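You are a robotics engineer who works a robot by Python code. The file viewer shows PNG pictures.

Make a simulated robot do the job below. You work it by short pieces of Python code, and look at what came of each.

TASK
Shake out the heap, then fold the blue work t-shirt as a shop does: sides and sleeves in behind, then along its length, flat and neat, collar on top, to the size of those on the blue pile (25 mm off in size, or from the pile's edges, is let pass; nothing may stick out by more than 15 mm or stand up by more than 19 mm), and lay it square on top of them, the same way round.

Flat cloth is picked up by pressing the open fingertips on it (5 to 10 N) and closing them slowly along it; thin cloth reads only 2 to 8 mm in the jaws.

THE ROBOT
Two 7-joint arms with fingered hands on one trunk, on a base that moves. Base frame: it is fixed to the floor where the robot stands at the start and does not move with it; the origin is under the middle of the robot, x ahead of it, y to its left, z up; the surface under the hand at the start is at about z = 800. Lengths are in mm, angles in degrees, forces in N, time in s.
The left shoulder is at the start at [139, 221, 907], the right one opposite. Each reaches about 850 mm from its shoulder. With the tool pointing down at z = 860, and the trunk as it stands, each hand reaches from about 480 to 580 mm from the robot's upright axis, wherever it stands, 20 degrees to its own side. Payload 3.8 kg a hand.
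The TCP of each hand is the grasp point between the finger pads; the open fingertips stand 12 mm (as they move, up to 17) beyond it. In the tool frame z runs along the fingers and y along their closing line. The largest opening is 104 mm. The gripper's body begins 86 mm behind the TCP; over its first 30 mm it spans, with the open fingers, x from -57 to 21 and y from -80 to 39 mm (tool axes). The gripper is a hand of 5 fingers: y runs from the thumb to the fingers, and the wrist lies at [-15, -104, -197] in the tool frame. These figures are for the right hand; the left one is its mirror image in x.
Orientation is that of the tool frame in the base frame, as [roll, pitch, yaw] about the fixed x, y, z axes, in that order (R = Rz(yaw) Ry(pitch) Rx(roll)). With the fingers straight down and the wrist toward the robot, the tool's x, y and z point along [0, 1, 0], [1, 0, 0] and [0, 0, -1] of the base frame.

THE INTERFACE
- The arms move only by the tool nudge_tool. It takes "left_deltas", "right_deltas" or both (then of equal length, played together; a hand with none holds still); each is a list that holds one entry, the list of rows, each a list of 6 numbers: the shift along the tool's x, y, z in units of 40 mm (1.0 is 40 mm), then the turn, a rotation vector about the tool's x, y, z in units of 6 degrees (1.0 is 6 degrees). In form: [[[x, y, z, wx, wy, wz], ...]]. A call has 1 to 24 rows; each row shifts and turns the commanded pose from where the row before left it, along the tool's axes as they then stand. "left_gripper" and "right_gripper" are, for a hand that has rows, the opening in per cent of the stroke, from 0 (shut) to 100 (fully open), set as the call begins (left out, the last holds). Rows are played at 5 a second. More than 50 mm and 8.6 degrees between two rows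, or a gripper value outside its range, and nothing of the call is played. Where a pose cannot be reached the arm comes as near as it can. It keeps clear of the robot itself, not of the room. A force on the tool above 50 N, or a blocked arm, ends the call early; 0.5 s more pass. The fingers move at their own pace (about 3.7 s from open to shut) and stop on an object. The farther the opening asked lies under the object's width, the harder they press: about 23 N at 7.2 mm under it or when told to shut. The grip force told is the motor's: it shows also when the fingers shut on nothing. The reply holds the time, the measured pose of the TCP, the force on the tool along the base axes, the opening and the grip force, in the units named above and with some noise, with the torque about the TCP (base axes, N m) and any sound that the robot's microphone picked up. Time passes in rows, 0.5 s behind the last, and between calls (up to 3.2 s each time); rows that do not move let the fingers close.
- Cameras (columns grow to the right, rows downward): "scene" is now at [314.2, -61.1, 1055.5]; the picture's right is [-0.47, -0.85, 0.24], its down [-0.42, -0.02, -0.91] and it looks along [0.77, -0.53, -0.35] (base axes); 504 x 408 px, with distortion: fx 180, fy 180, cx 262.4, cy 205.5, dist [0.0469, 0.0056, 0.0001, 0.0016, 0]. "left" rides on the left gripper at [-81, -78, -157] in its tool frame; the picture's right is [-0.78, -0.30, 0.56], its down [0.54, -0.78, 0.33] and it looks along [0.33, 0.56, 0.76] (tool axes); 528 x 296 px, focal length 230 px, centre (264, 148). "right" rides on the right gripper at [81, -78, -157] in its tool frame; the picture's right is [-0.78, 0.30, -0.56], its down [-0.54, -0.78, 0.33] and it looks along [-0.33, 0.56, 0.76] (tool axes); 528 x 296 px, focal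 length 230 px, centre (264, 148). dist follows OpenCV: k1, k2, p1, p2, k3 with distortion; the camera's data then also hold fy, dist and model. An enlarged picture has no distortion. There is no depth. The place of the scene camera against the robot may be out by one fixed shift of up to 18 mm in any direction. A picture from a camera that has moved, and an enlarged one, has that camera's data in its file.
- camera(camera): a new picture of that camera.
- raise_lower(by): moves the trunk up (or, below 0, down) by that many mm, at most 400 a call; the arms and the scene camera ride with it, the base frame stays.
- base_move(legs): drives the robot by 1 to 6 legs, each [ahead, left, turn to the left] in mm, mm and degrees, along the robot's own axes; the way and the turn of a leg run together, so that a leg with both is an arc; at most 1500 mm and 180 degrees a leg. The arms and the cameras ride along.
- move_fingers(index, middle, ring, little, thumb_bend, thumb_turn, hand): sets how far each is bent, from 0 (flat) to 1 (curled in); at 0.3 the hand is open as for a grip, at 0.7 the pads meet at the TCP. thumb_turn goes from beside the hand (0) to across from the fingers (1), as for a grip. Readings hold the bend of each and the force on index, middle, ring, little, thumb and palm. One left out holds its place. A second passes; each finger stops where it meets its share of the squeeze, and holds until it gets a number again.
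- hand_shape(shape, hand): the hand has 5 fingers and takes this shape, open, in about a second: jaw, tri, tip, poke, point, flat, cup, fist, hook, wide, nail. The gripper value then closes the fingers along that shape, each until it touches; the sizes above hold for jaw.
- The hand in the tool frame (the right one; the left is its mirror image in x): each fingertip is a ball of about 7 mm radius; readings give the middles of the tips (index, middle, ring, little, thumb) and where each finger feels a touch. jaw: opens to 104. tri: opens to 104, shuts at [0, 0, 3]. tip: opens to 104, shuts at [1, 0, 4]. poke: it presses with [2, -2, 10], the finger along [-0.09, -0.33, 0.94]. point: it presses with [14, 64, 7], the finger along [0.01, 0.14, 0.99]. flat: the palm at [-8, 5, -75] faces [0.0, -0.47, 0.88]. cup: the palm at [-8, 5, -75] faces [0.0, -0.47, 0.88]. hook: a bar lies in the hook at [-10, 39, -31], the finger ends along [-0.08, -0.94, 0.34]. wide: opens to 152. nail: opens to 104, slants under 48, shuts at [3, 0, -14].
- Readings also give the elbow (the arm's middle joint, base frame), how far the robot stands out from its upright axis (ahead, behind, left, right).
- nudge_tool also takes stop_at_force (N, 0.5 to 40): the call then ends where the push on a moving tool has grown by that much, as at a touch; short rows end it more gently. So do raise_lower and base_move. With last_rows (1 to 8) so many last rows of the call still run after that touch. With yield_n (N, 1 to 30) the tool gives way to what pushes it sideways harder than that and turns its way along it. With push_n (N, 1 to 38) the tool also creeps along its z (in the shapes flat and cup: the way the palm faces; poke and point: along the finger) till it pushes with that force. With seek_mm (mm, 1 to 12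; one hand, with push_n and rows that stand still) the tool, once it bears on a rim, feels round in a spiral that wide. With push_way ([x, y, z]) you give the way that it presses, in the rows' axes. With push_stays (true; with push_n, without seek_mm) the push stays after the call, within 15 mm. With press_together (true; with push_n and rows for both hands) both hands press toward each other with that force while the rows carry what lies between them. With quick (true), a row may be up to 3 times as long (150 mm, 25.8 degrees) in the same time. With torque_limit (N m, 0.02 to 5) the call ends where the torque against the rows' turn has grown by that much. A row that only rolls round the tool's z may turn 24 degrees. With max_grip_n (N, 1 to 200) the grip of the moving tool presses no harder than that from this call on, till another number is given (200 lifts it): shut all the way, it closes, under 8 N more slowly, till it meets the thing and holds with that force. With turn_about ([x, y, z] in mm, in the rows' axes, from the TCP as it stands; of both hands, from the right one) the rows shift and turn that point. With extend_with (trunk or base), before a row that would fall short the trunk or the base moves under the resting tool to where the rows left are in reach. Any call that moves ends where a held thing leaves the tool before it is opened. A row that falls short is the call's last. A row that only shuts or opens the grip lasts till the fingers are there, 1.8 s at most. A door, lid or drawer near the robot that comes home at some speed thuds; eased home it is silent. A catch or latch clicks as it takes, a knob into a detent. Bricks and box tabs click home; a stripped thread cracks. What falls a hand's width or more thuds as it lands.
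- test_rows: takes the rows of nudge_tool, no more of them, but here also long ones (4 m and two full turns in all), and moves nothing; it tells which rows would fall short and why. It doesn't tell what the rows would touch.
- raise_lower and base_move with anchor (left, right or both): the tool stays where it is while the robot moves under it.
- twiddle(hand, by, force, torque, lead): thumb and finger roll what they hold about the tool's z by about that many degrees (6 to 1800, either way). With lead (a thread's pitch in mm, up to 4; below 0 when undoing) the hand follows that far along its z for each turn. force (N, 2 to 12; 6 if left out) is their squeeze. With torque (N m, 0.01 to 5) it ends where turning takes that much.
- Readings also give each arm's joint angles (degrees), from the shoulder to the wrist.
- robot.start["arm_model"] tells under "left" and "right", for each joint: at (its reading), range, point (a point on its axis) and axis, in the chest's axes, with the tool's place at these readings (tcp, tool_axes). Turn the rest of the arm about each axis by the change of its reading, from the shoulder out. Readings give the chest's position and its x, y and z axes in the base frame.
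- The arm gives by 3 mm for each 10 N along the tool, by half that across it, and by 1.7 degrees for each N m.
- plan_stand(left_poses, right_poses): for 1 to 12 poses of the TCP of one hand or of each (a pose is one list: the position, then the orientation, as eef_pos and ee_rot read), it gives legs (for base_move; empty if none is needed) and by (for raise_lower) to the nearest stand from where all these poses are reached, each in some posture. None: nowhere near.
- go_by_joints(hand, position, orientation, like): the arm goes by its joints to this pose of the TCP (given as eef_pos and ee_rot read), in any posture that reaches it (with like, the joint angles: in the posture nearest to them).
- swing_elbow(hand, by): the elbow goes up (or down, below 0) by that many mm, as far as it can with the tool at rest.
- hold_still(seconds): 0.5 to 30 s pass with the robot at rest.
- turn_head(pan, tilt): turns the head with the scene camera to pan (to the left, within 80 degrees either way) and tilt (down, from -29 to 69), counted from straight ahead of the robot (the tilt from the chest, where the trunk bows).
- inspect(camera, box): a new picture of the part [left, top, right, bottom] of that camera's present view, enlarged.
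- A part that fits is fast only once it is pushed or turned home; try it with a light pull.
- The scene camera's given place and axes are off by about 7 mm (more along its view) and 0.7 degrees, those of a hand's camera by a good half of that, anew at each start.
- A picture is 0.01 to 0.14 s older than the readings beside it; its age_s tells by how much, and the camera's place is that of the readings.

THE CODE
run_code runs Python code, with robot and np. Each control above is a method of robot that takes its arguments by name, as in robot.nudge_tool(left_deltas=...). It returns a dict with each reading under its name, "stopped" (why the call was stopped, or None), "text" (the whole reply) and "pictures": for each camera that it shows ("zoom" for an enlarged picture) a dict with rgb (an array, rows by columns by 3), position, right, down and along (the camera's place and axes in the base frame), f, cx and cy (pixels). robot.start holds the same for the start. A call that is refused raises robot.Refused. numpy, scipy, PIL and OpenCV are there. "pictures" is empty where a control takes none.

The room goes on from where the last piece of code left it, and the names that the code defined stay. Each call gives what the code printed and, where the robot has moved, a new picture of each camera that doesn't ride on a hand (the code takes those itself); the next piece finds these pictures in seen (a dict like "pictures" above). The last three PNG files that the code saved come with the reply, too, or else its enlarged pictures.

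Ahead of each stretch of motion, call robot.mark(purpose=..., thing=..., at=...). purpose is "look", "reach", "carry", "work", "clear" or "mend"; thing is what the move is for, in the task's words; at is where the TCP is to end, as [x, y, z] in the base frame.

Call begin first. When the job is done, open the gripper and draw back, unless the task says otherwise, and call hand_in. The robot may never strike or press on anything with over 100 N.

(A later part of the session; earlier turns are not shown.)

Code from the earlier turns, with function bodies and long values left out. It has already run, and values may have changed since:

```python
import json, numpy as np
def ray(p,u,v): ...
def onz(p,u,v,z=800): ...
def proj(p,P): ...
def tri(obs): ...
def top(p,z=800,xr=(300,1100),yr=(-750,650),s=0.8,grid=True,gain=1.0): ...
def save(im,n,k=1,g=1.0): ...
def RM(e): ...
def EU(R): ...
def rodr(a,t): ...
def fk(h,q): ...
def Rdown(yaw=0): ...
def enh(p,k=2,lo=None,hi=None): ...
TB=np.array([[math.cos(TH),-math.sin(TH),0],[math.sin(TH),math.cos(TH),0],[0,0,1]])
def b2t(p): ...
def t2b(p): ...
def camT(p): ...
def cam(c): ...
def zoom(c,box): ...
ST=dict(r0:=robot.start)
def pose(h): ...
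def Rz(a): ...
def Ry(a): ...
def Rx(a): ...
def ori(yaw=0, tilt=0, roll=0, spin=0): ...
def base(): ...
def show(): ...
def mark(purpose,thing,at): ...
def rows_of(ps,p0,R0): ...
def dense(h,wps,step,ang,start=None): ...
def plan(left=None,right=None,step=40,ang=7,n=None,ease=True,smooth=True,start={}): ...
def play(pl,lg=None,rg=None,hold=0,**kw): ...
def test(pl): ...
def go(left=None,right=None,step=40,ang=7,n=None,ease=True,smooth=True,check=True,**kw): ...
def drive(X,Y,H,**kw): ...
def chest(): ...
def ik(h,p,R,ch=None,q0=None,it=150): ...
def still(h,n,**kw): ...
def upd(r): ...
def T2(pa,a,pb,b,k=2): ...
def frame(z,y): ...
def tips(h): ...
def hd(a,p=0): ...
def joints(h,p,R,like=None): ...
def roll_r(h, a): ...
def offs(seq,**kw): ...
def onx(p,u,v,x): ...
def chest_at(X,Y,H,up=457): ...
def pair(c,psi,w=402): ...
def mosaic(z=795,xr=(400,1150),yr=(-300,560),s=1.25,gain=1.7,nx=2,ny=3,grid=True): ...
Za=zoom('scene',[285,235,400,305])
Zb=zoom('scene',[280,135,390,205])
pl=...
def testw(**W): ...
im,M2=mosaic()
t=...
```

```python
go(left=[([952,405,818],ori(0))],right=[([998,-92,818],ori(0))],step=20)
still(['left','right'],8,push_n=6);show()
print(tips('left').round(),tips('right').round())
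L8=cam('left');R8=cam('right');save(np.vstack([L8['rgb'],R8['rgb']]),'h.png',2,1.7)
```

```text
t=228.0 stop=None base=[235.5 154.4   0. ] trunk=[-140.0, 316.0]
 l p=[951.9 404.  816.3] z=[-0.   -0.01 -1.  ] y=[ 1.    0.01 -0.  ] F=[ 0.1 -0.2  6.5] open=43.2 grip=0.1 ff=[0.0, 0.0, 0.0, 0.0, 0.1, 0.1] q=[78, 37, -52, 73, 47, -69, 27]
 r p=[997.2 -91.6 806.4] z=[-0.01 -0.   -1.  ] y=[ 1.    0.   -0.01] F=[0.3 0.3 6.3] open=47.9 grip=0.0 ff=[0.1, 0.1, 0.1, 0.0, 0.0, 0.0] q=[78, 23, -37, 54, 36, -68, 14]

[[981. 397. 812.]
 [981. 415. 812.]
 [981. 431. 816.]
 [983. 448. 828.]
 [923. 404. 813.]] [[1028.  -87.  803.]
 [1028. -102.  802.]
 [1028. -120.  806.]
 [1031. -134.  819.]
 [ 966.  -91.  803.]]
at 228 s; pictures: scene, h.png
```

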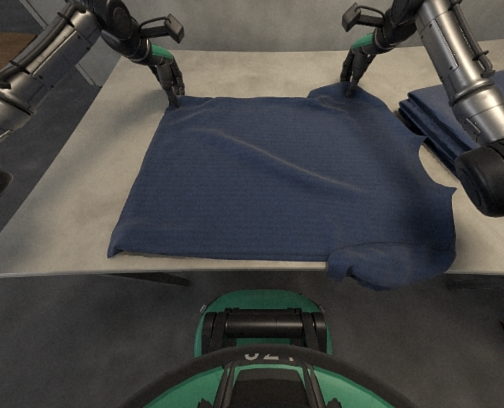

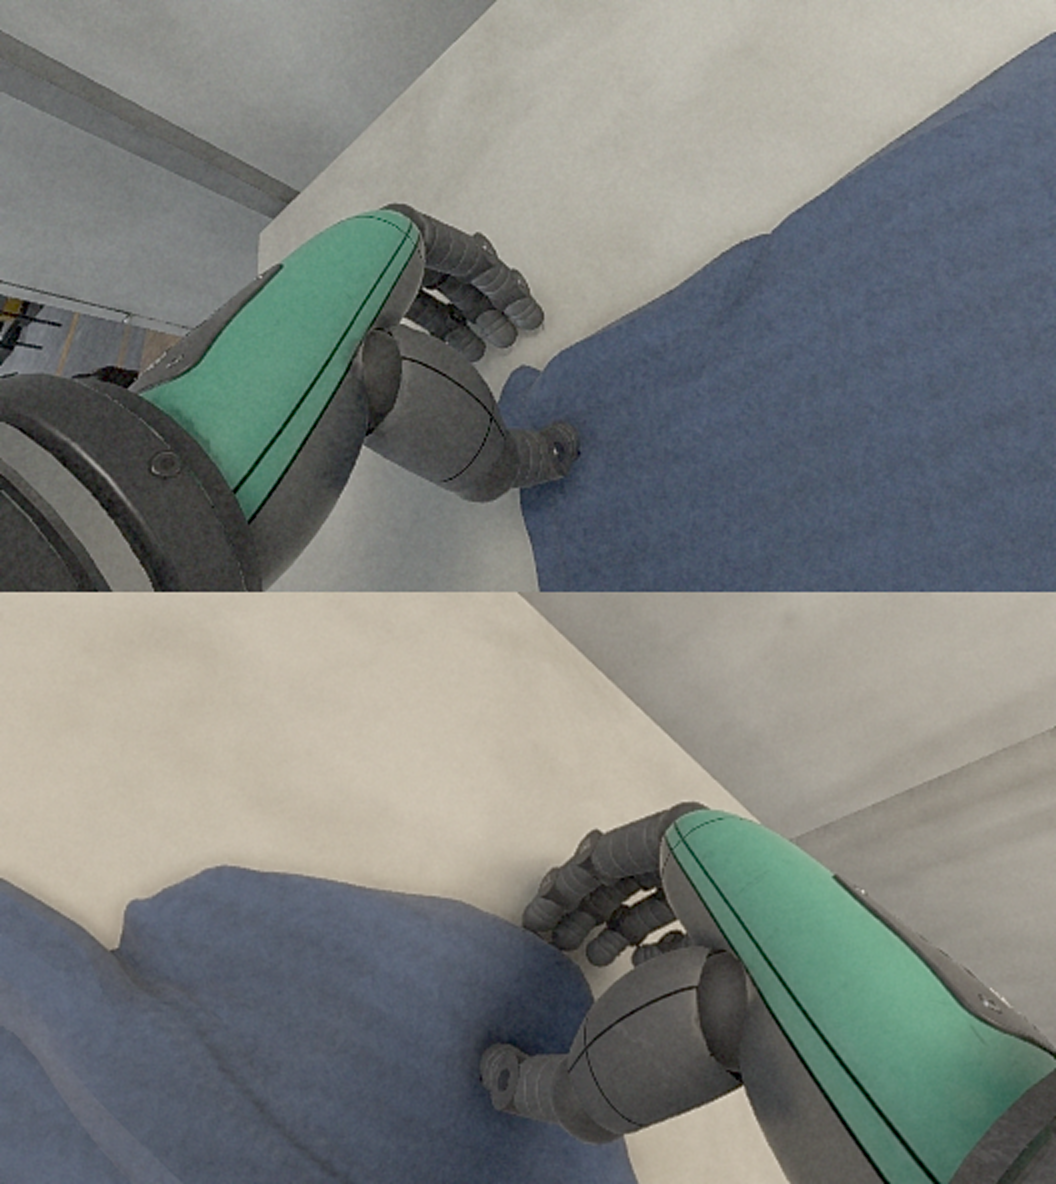

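```python
def pinch(dl=None,dr=None,n=9,extra=4,push=6):
    a={}
    if dl is not None:a['left_deltas']=[[[0,dl/n/40,0,0,0,0]]*n+[[0.]*6]*extra];a['left_gripper']=0
    if dr is not None:a['right_deltas']=[[[0,dr/n/40,0,0,0,0]]*n+[[0.]*6]*extra];a['right_gripper']=0
    return upd(robot.nudge_tool(push_n=push,**a))
pinch(-18,-20);show();print(ST['left_fingertips'],ST['right_fingertips'])
def hands(n='h.png',g=1.9):
    global L8,R8
    L8=cam('left');R8=cam('right');save(np.vstack([L8['rgb'],R8['rgb']]),n,2,g)
hands()
```

```text
t=231.1 stop=None base=[235.4 154.3   0. ] trunk=[-140.0, 316.0]
 l p=[933.  404.8 817. ] z=[ 0.   -0.01 -1.  ] y=[1.   0.01 0.  ] F=[-0.8  0.9  5.8] open=0.0 grip=23.0 ff=[0.0, 1.2, 0.0, 0.0, 0.0, 0.0] q=[76, 41, -51, 80, 47, -71, 30]
 r p=[977.7 -91.  807.4] z=[-0. -0. -1.] y=[ 1.  0. -0.] F=[-0.6  0.2  5.5] open=0.0 grip=22.8 ff=[0.0, 0.0, 0.0, 0.1, 0.0, 0.0] q=[74, 26, -36, 63, 36, -71, 17]

[[-5.4, 2.5, 3.8], [7.1, 2.9, 4.9], [27.4, 0.5, 1.5], [43.1, 1.7, -12.2], [-1.0, -10.8, 4.2]] [[5.0, 7.0, 4.2], [-14.1, 2.9, 5.0], [-26.9, 0.5, -0.2], [-42.7, 1.9, -12.5], [-1.6, -8.5, 3.7]]
at 231 s; pictures: scene, h.png
```

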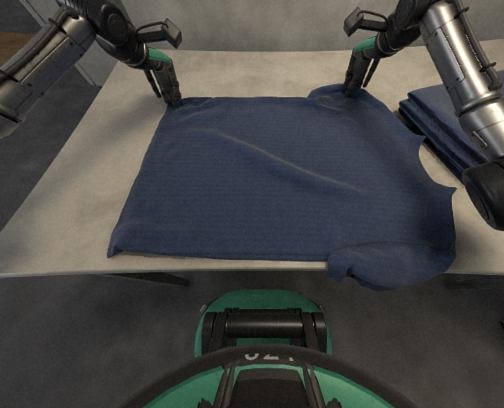

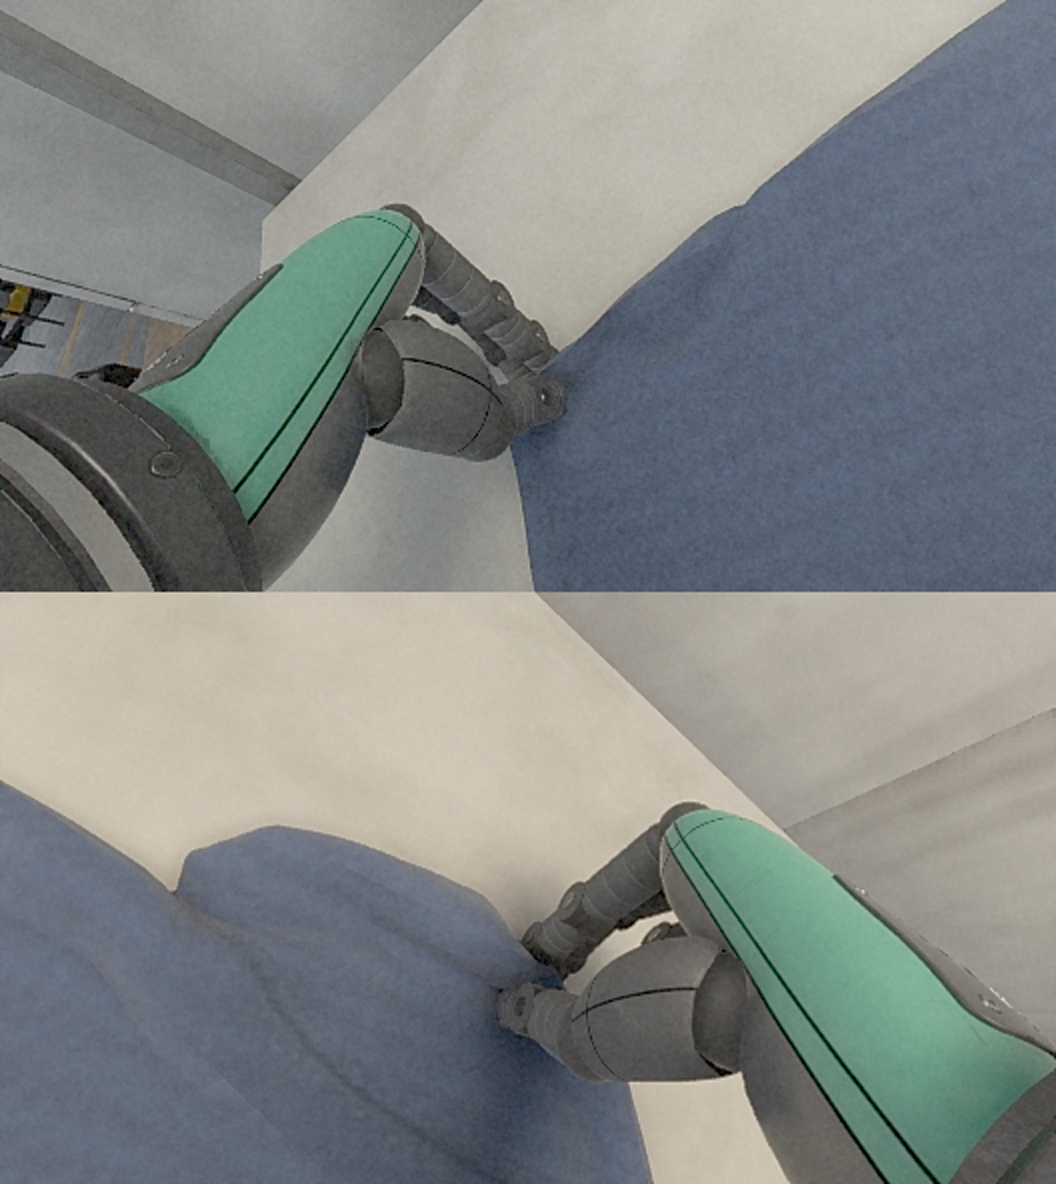

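```python
mark('work','far side and sleeve of the blue work t-shirt (fold in)',[750,-91,835])
go(left=[([925,406,850],ori(0,5)),([880,408,895],ori(0,15))],right=[([955,-91,865],ori(0,5)),([865,-92,935],ori(0,15))],step=20);show()
hands();S2=cam('scene');save(S2,'s.png',2,1.6)
```

```text
t=234.2 stop=None base=[235.5 154.4   0. ] trunk=[-140.0, 316.0]
 l p=[880.7 407.9 890.3] z=[ 0.25  0.   -0.97] y=[ 0.97 -0.    0.25] F=[ 0.2  0.4 -0.2] open=0.0 grip=22.8 ff=[0.1, 0.1, 0.1, 0.1, 0.0, 0.1] q=[68, 56, -45, 108, 41, -69, 42]
 r p=[866.2 -92.  930.3] z=[ 0.25  0.   -0.97] y=[ 0.97 -0.01  0.25] F=[ 0.3  0.2 -0.9] open=0.0 grip=22.8 ff=[0.0, 0.0, 0.1, 0.0, 0.0, 0.0] q=[59, 46, -25, 111, 37, -82, 33]
at 235 s; pictures: scene, h.png, s.png
```

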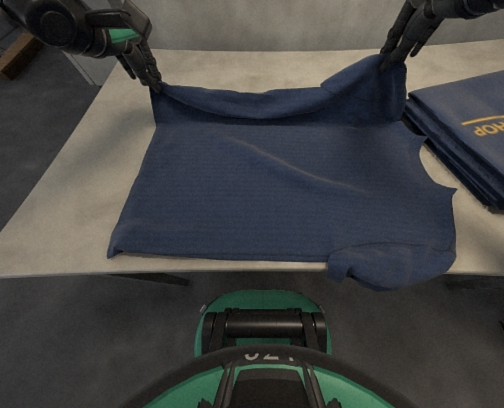

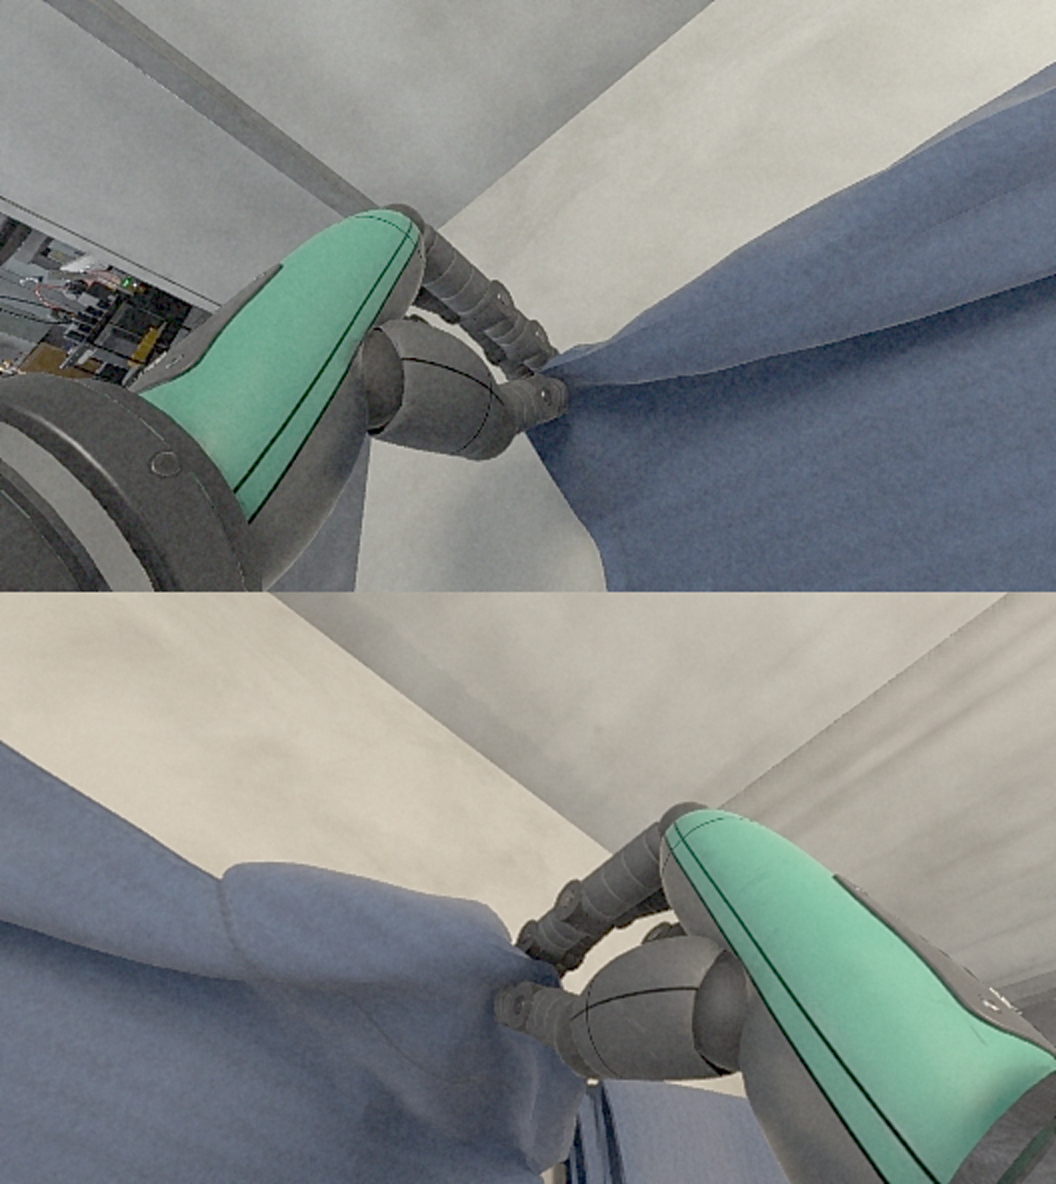

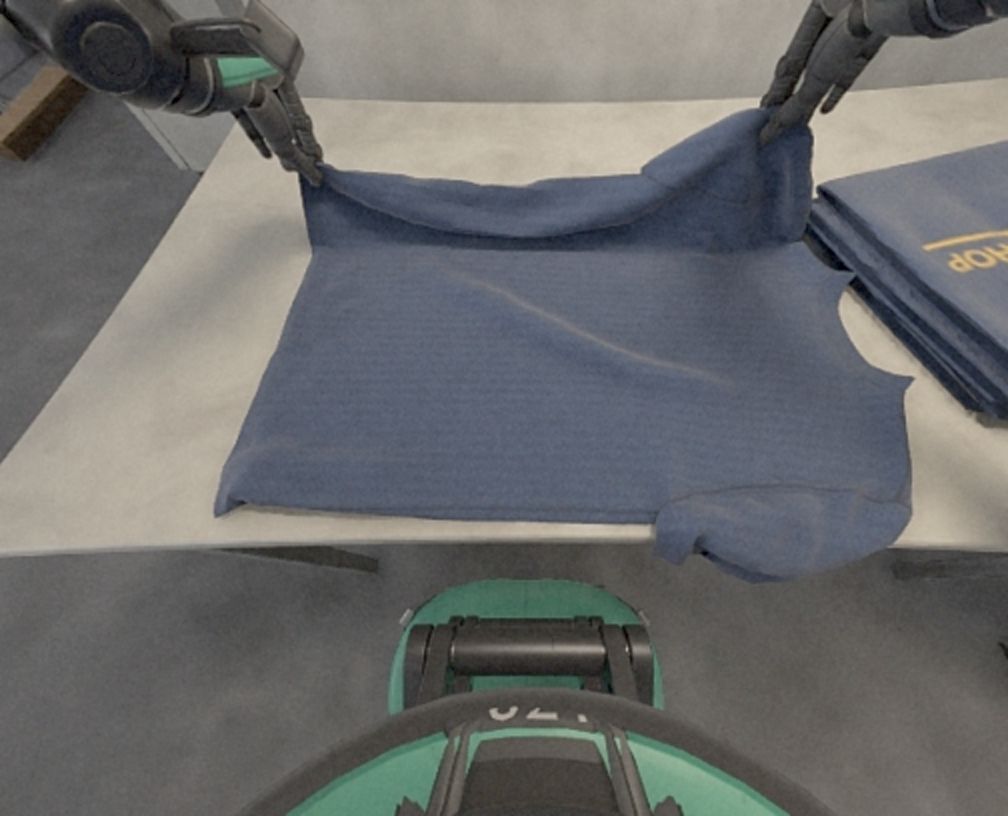

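```python
go(left=[([835,418,885],ori(0,40))],right=[([795,-98,905],ori(0,40))],step=15,ang=5);show()
hands();S2=cam('scene');save(S2,'s.png',2,1.6)
```

```text
t=240.8 stop=None base=[235.5 154.4   0. ] trunk=[-140.0, 316.0]
 l p=[835.3 417.8 885.6] z=[ 0.65 -0.   -0.76] y=[ 0.76 -0.    0.65] F=[ 0.3 -0.1 -0.2] open=0.0 grip=22.9 ff=[0.0, 0.1, 0.0, 0.0, 0.1, 0.1] q=[44, 75, -41, 128, 0, -48, 79]
 r p=[794.3 -98.4 905.2] z=[ 0.65 -0.   -0.76] y=[0.76 0.01 0.65] F=[ 0.3 -0.1 -0.7] open=0.0 grip=22.9 ff=[0.0, 0.0, 0.0, 0.0, 0.1, 0.0] q=[13, 59, -4, 138, 6, -53, 55]
at 241 s; pictures: scene, h.png, s.png
```

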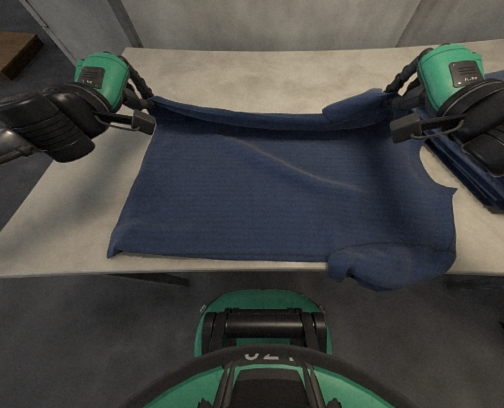

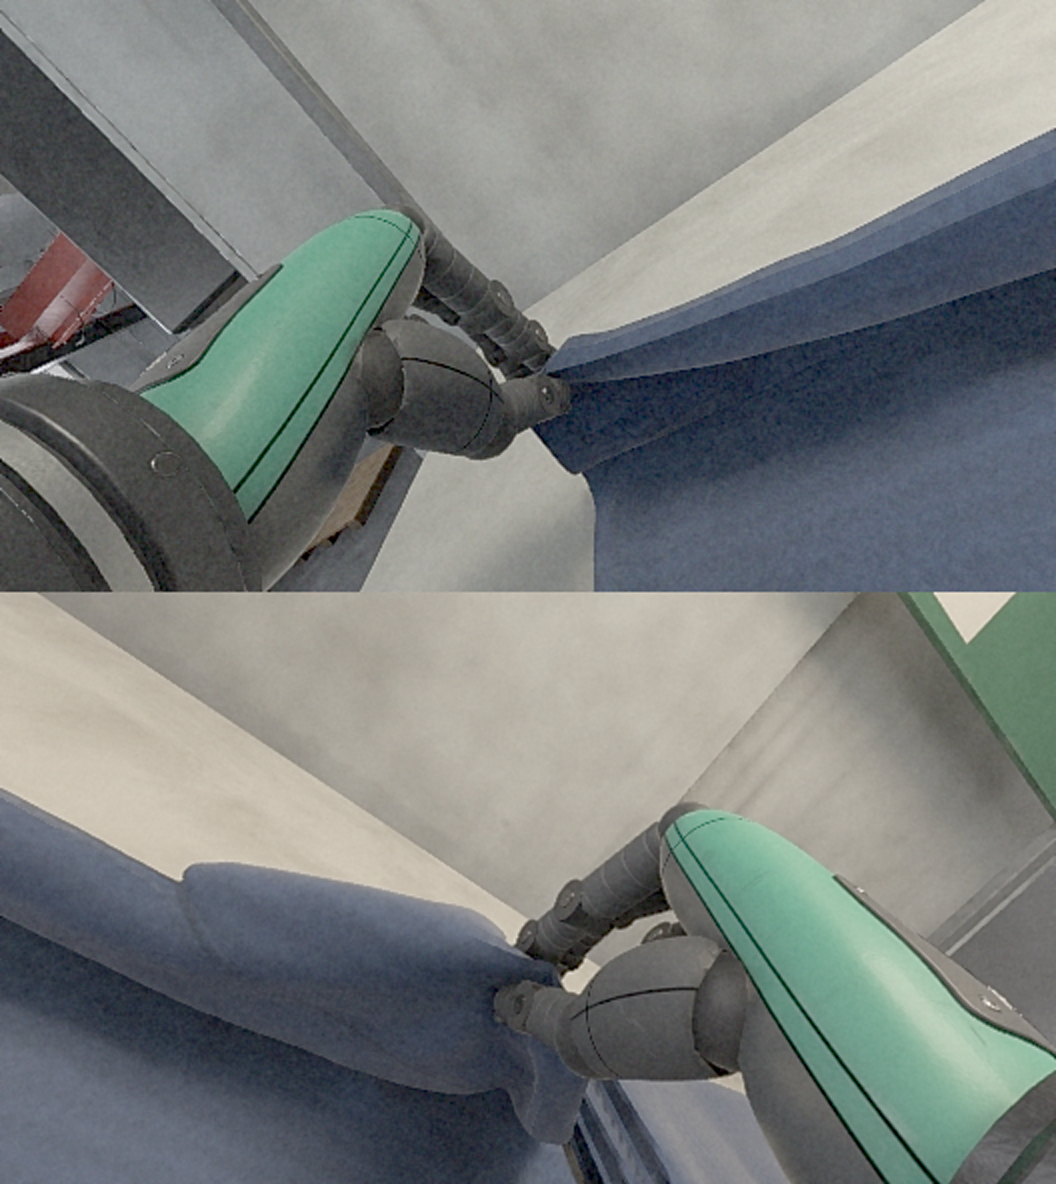

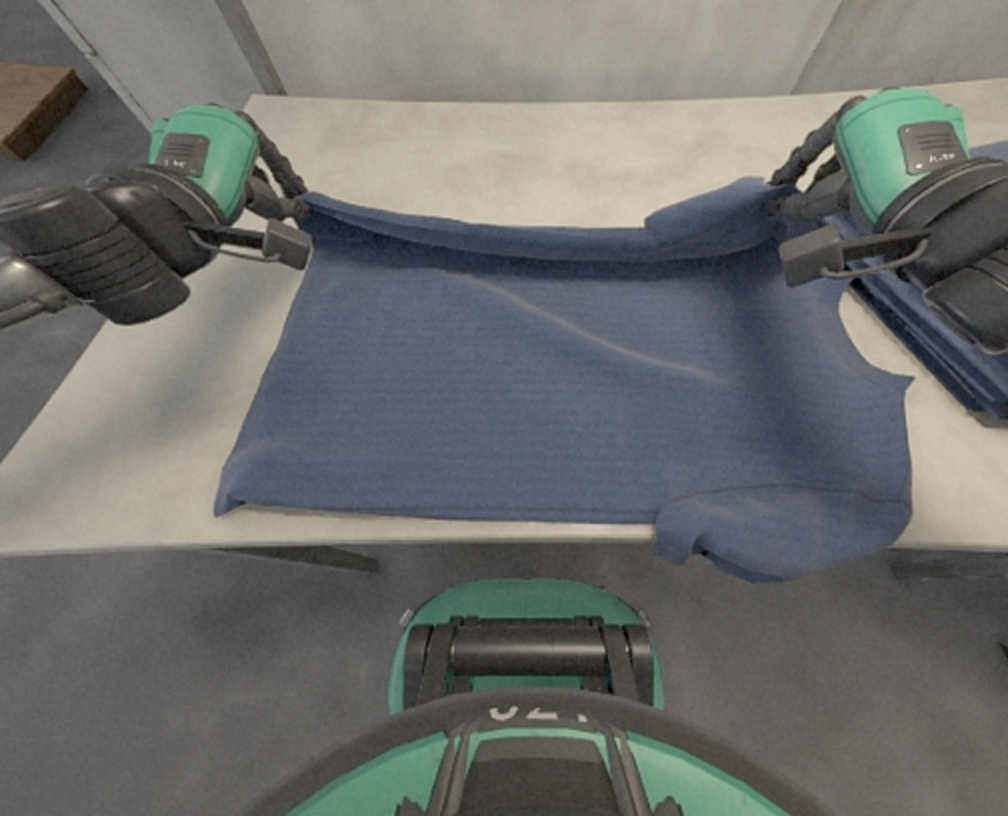

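```python
upd(robot.raise_lower(by=130,anchor='both'))
go(left=[([812,427,865],ori(-10,62))],right=[([762,-102,872],ori(10,62))],step=12,ang=5);show()
hands();S2=cam('scene');save(S2,'s.png',2,1.6)
```

```text
t=245.4 stop=None base=[235.5 154.4   0. ] trunk=[-270.0, 186.0]
 l p=[811.9 427.2 865.1] z=[ 0.87 -0.15 -0.47] y=[ 0.46 -0.08  0.88] F=[-0.2 -0.3  0.2] open=0.0 grip=22.8 ff=[0.0, 0.0, 0.1, 0.0, 0.0, 0.1] q=[15, 53, -43, 92, -100, -37, 152]
 r p=[ 762.3 -102.1  872.5] z=[ 0.87  0.15 -0.47] y=[0.46 0.08 0.88] F=[ 0.5  0.8 -0.6] open=0.0 grip=23.2 ff=[0.1, 0.0, 0.0, 0.0, 0.0, 0.0] q=[-11, 8, 9, 103, -46, 19, 58]
at 246 s; pictures: scene, h.png, s.png
```

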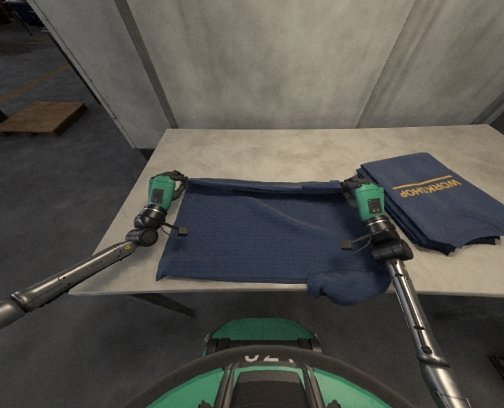

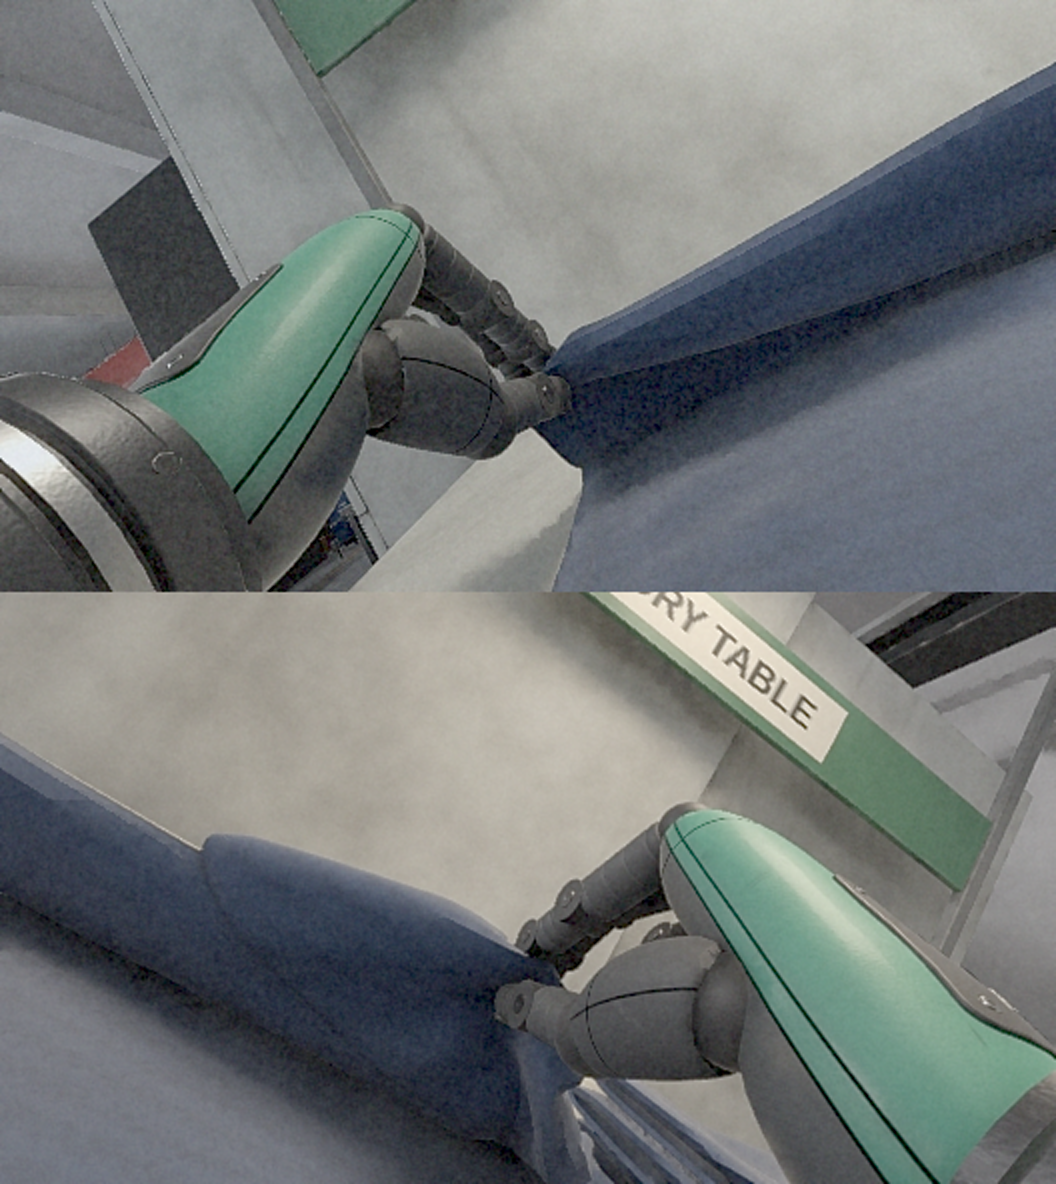

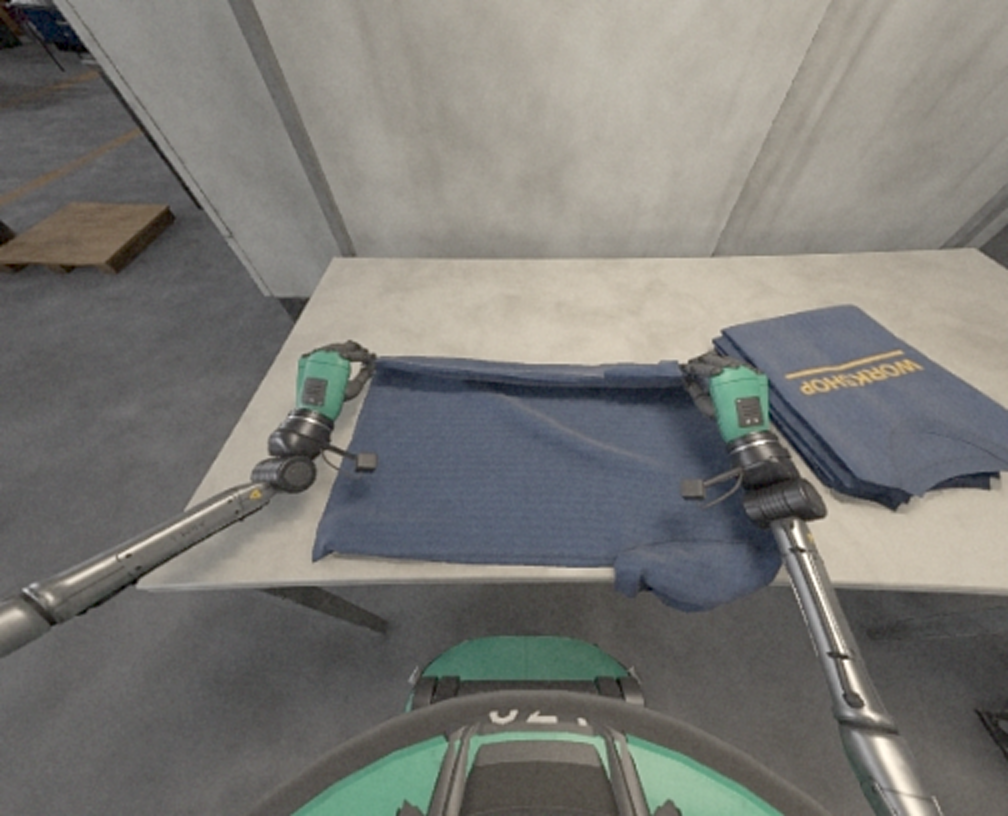

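```python
go(left=[([795,427,852],ori(-10,62)),([798,425,836],ori(-10,58))],right=[([733,-102,850],ori(10,62)),([736,-100,826],ori(10,58))],step=12,ang=5);show()
hands();im,M3=mosaic(z=798);save(im,'t.png')
```

```text
t=247.6 stop=None base=[235.5 154.4   0. ] trunk=[-270.0, 186.0]
 l p=[797.6 424.9 836.4] z=[ 0.83 -0.15 -0.53] y=[ 0.52 -0.09  0.85] F=[-0.3  0.1  0. ] open=0.0 grip=23.3 ff=[0.0, 0.1, 0.1, 0.0, 0.1, 0.0] q=[13, 54, -44, 92, -98, -35, 150]
 r p=[735.9 -99.1 826.7] z=[ 0.84  0.15 -0.53] y=[0.52 0.09 0.85] F=[ 0.2  0.5 -0.3] open=0.0 grip=23.5 ff=[0.1, 0.0, 0.0, 0.0, 0.0, 0.0] q=[-14, 7, 9, 101, -45, 22, 55]
at 248 s; pictures: scene, h.png, t.png
```

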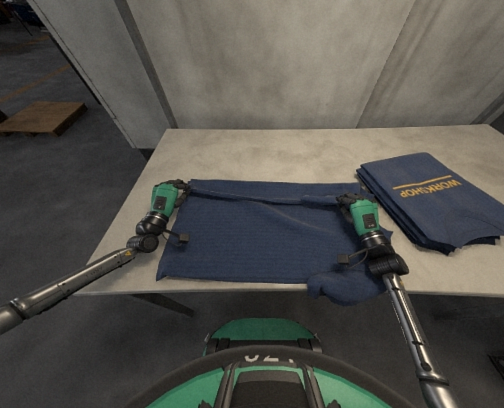

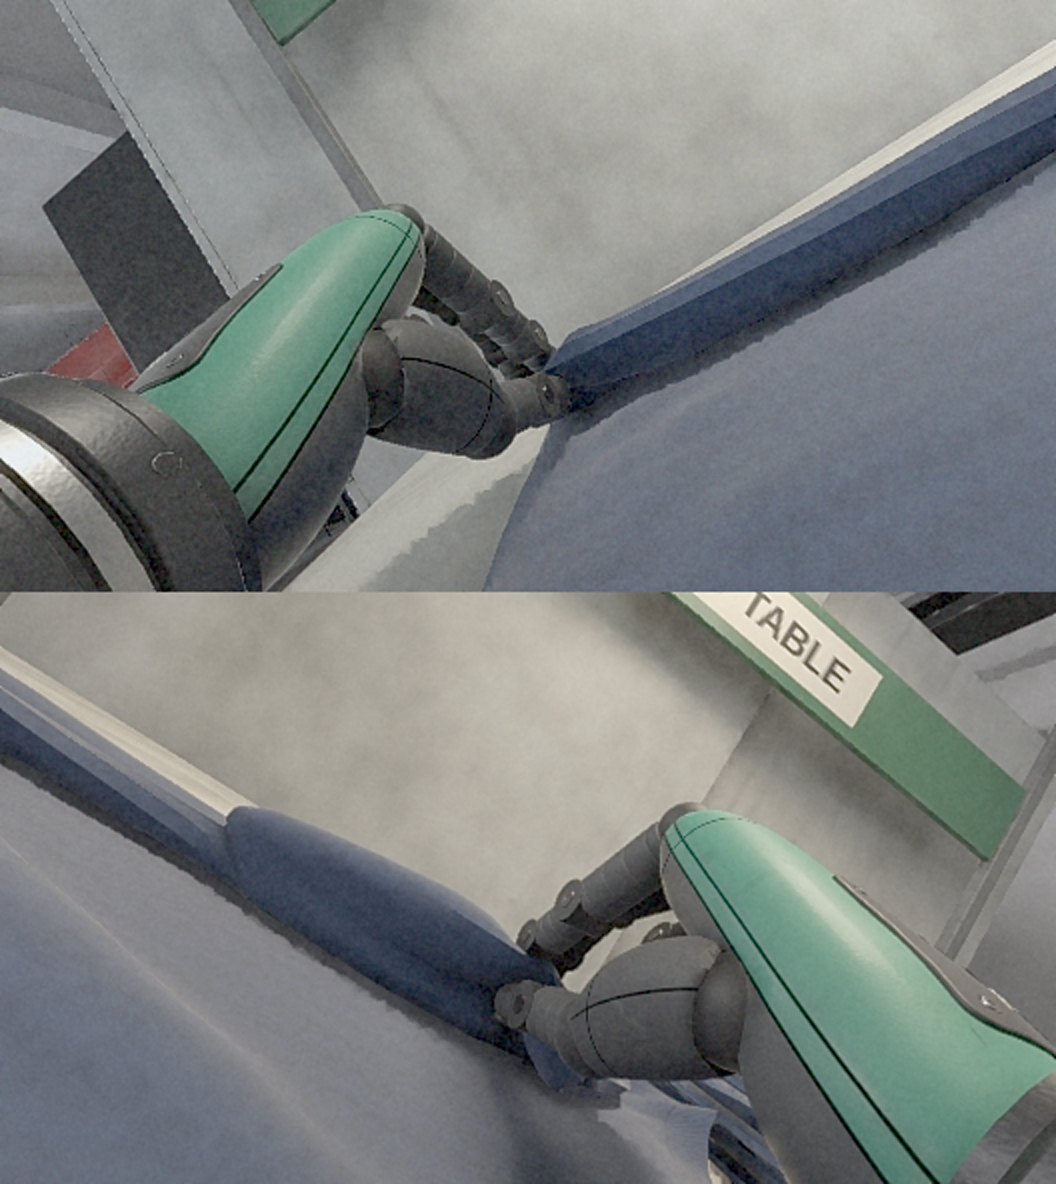

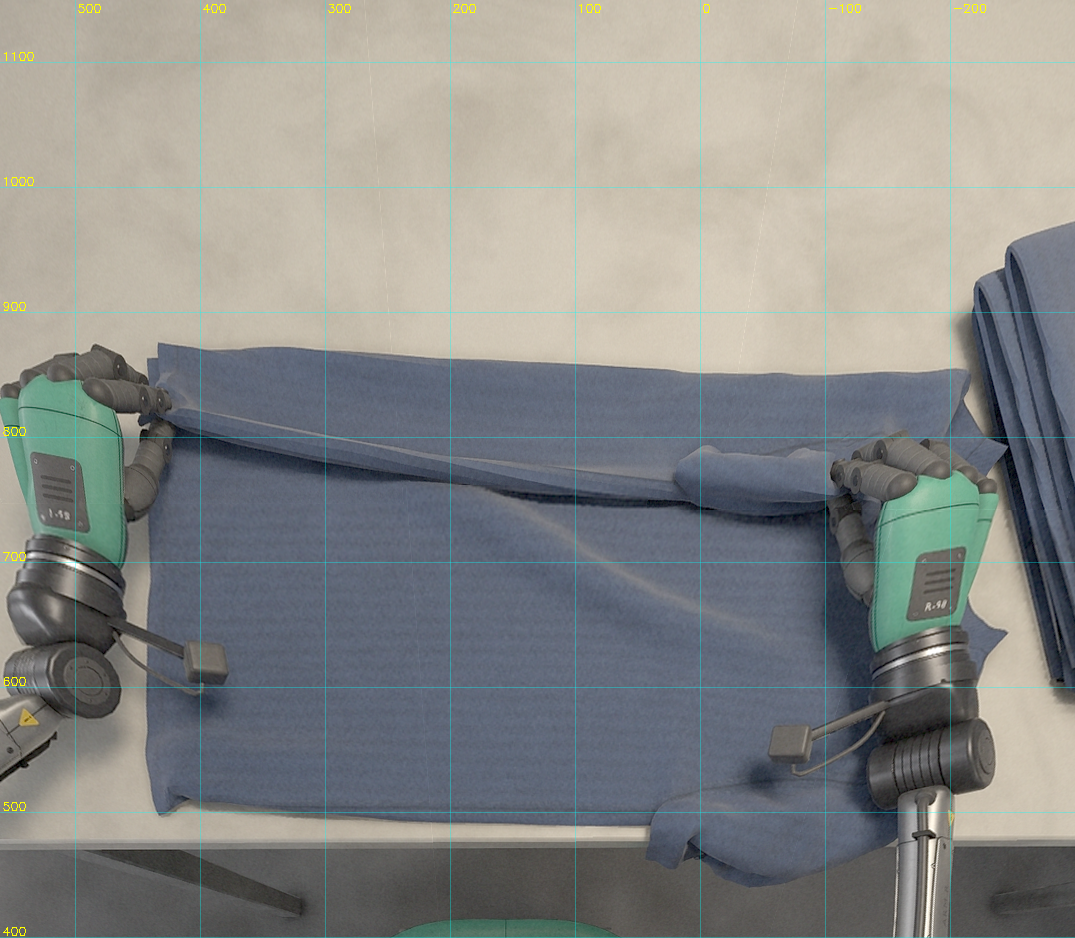

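```python
mark('clear','far side and sleeve of the blue work t-shirt',[660,-120,950])
go(left=[([800,423,834],ori(-10,50))],right=[([744,-98,825],ori(10,50))],n=6,lg=18,rg=18)
go(left=[([745,423,834],ori(-10,45)),([690,450,880],ori(-15,35)),([660,500,960],ori(-20,25))],right=[([680,-98,824],ori(10,45)),([630,-115,875],ori(15,40)),([640,-200,970],ori(20,30))],step=22,ang=6);show()
im,M3=mosaic(z=798);save(im,'t.png');hands()
```

```text
STOP: stopped in row 6 (right hand): the held thing left the tool; the commanded pose is now the measured one
t=252.5 stop=stopped in row 6 (right hand): the held thing left the tool; the commanded pose is now the measured one base=[235.5 154.4   0. ] trunk=[-271.0, 186.0]
 l p=[718.  431.5 847.2] z=[ 0.64 -0.14 -0.75] y=[ 0.74 -0.16  0.66] F=[-0.8  0.2  0.3] open=19.7 grip=0.1 ff=[0.0, 0.0, 0.1, 0.1, 0.0, 0.1] q=[0, 73, -36, 116, -62, -30, 125]
 r p=[ 653.3 -102.   838. ] z=[ 0.67  0.14 -0.73] y=[0.72 0.15 0.68] F=[ 0.7  0.2 -0.5] open=19.0 grip=0.1 ff=[0.0, 0.1, 0.0, 0.1, 0.1, 0.1] q=[-34, 28, 6, 123, 56, -3, -30]
at 252 s; pictures: scene, t.png, h.png
```

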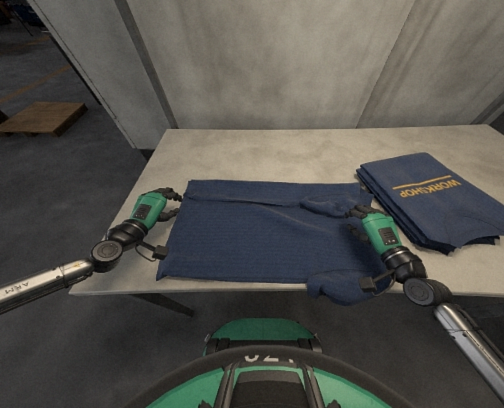

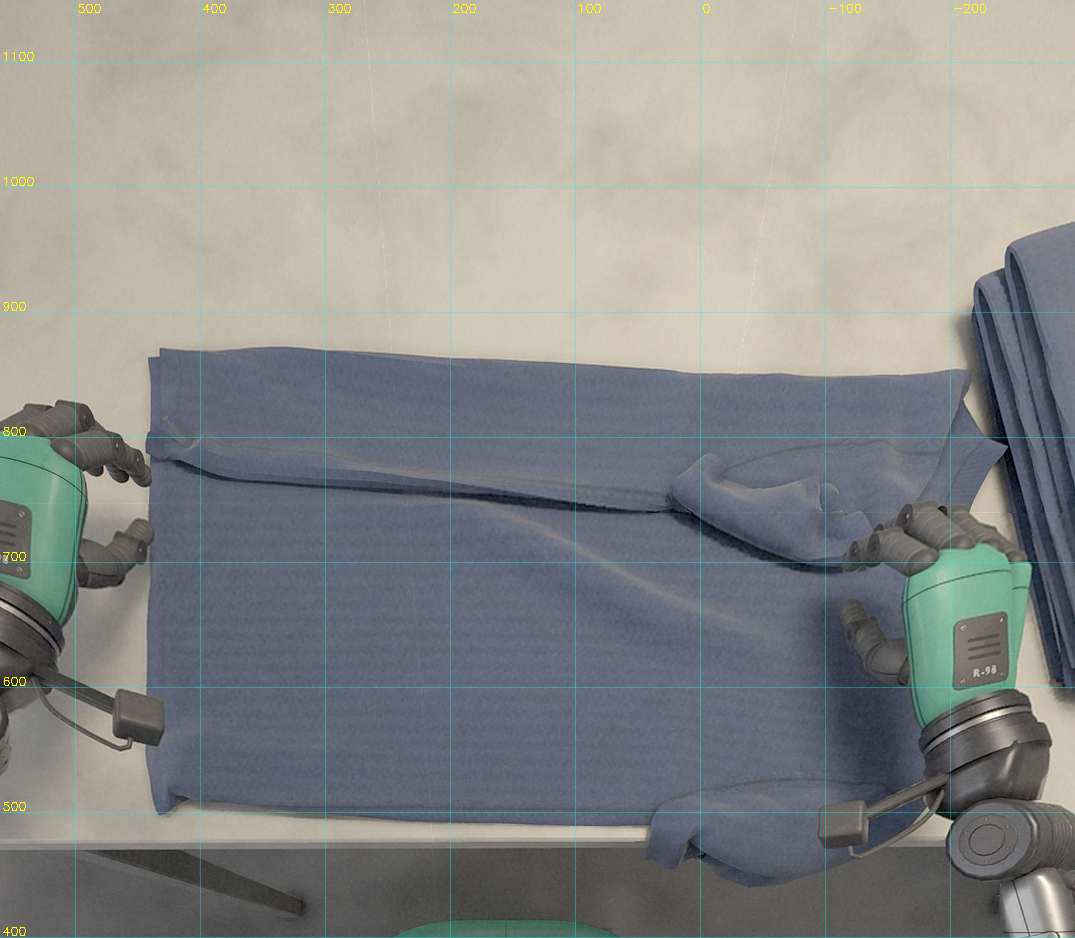

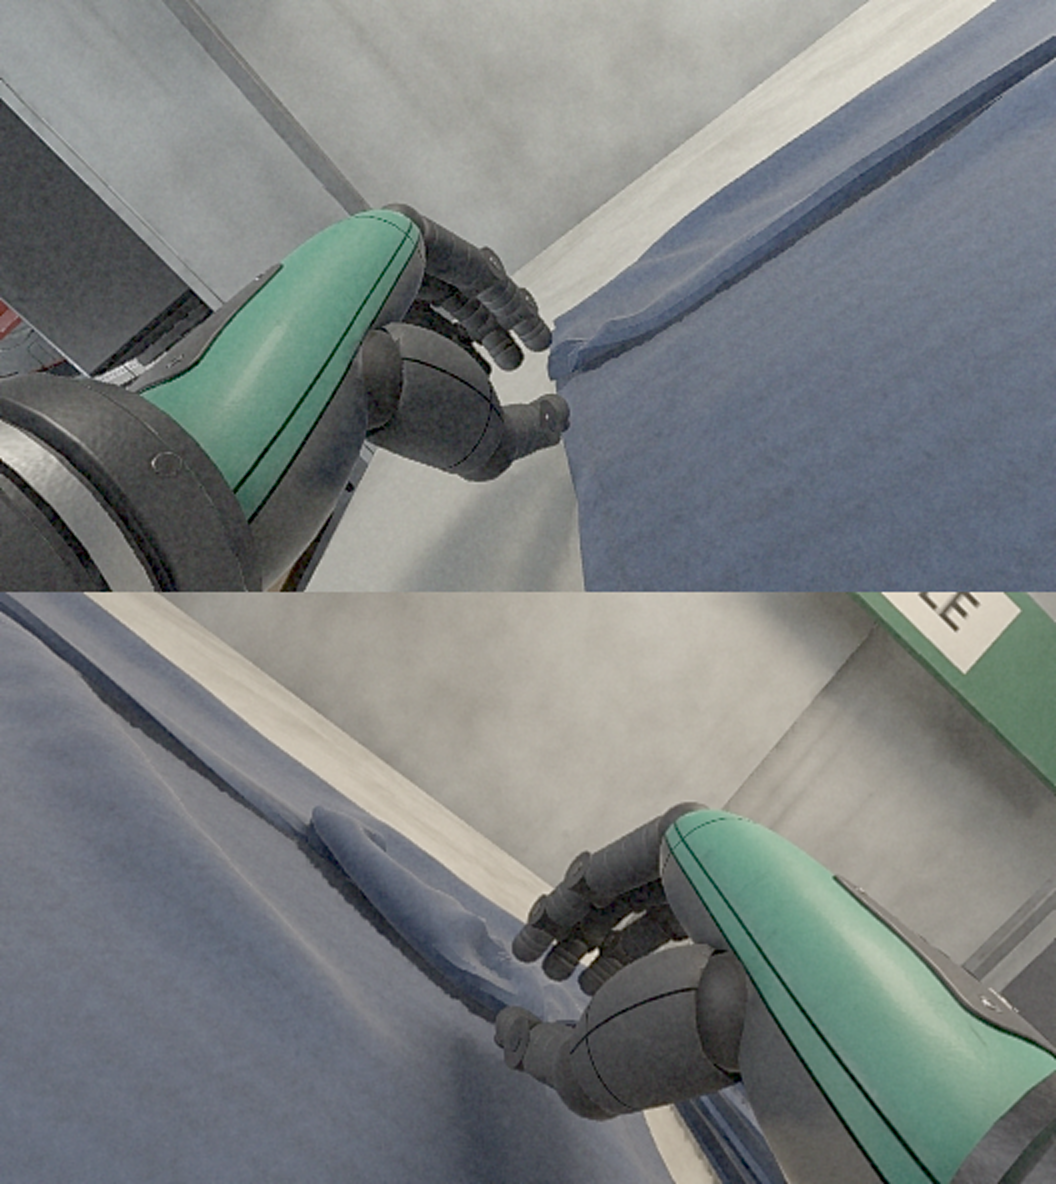

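```python
Za=zoom('scene',[290,180,370,235]);save(enh(Za),'z.png')
RZ=zoom('right',[140,90,300,230]);save(enh(RZ),'r.png')
```

```text
at 252 s; pictures: z.png, r.png
```

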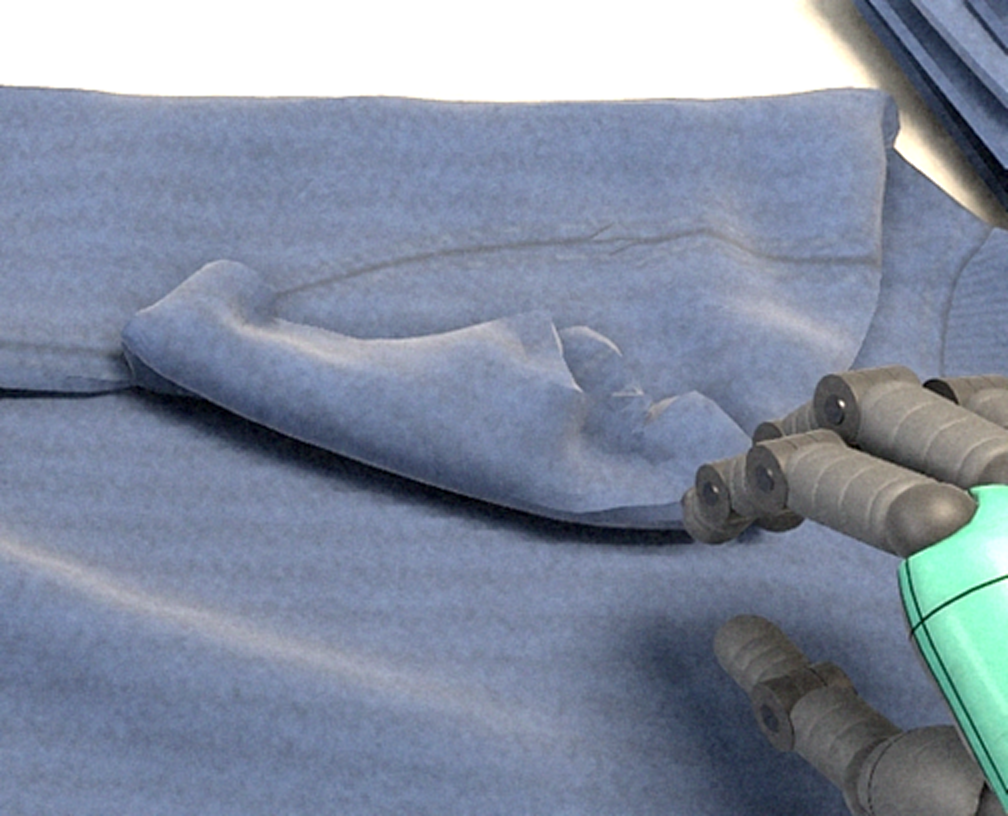

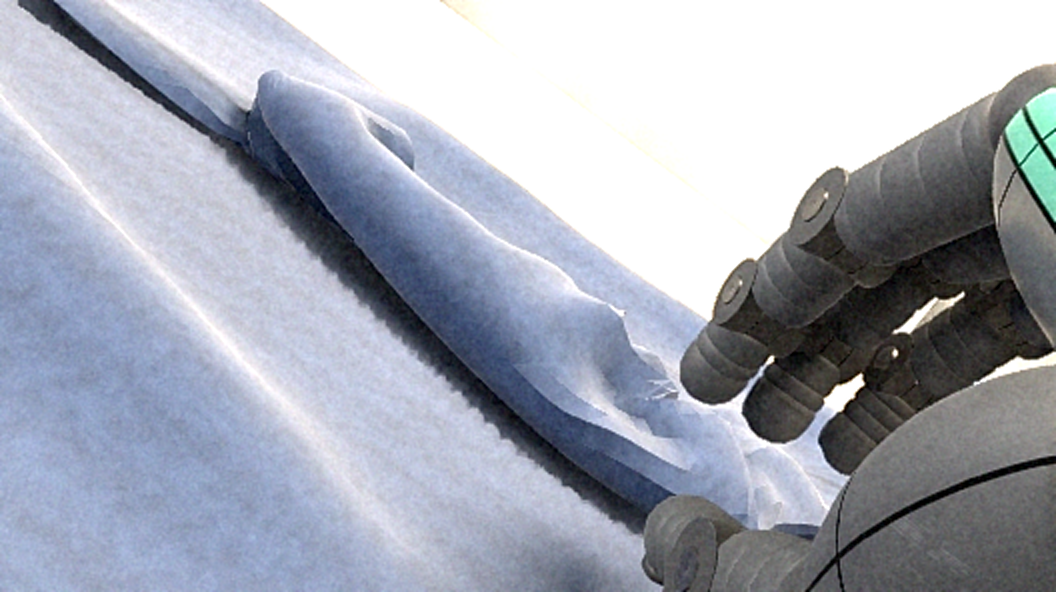

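```python
print('peak',T2(Za,(548,315),RZ,(622,312)))
print('pit top',T2(Za,(125,330),RZ,(265,75)),'pit bottom',T2(Za,(132,385),RZ,(247,145)))
print('crinkle',T2(Za,(630,392),RZ,(660,390)))
print('fold',T2(Za,(580,510),RZ,(600,415)))
print(proj(Za,tips('right'))*2)
```

```text
peak (array([753., -86., 816.]), 0.3)
pit top (array([747.,  30., 815.]), 2.8) pit bottom (array([744.,  24., 796.]), 1.5)
crinkle (array([ 732., -105.,  810.]), 1.0)
fold (array([699., -88., 806.]), 4.0)
[[707.70123356 526.77506491]
 [772.12947063 511.49231757]
 [849.50969493 498.58623788]
 [945.58718207 485.6813579 ]
 [748.6689031  662.60645935]]
at 252 s; pictures: none, as the robot has not moved
```

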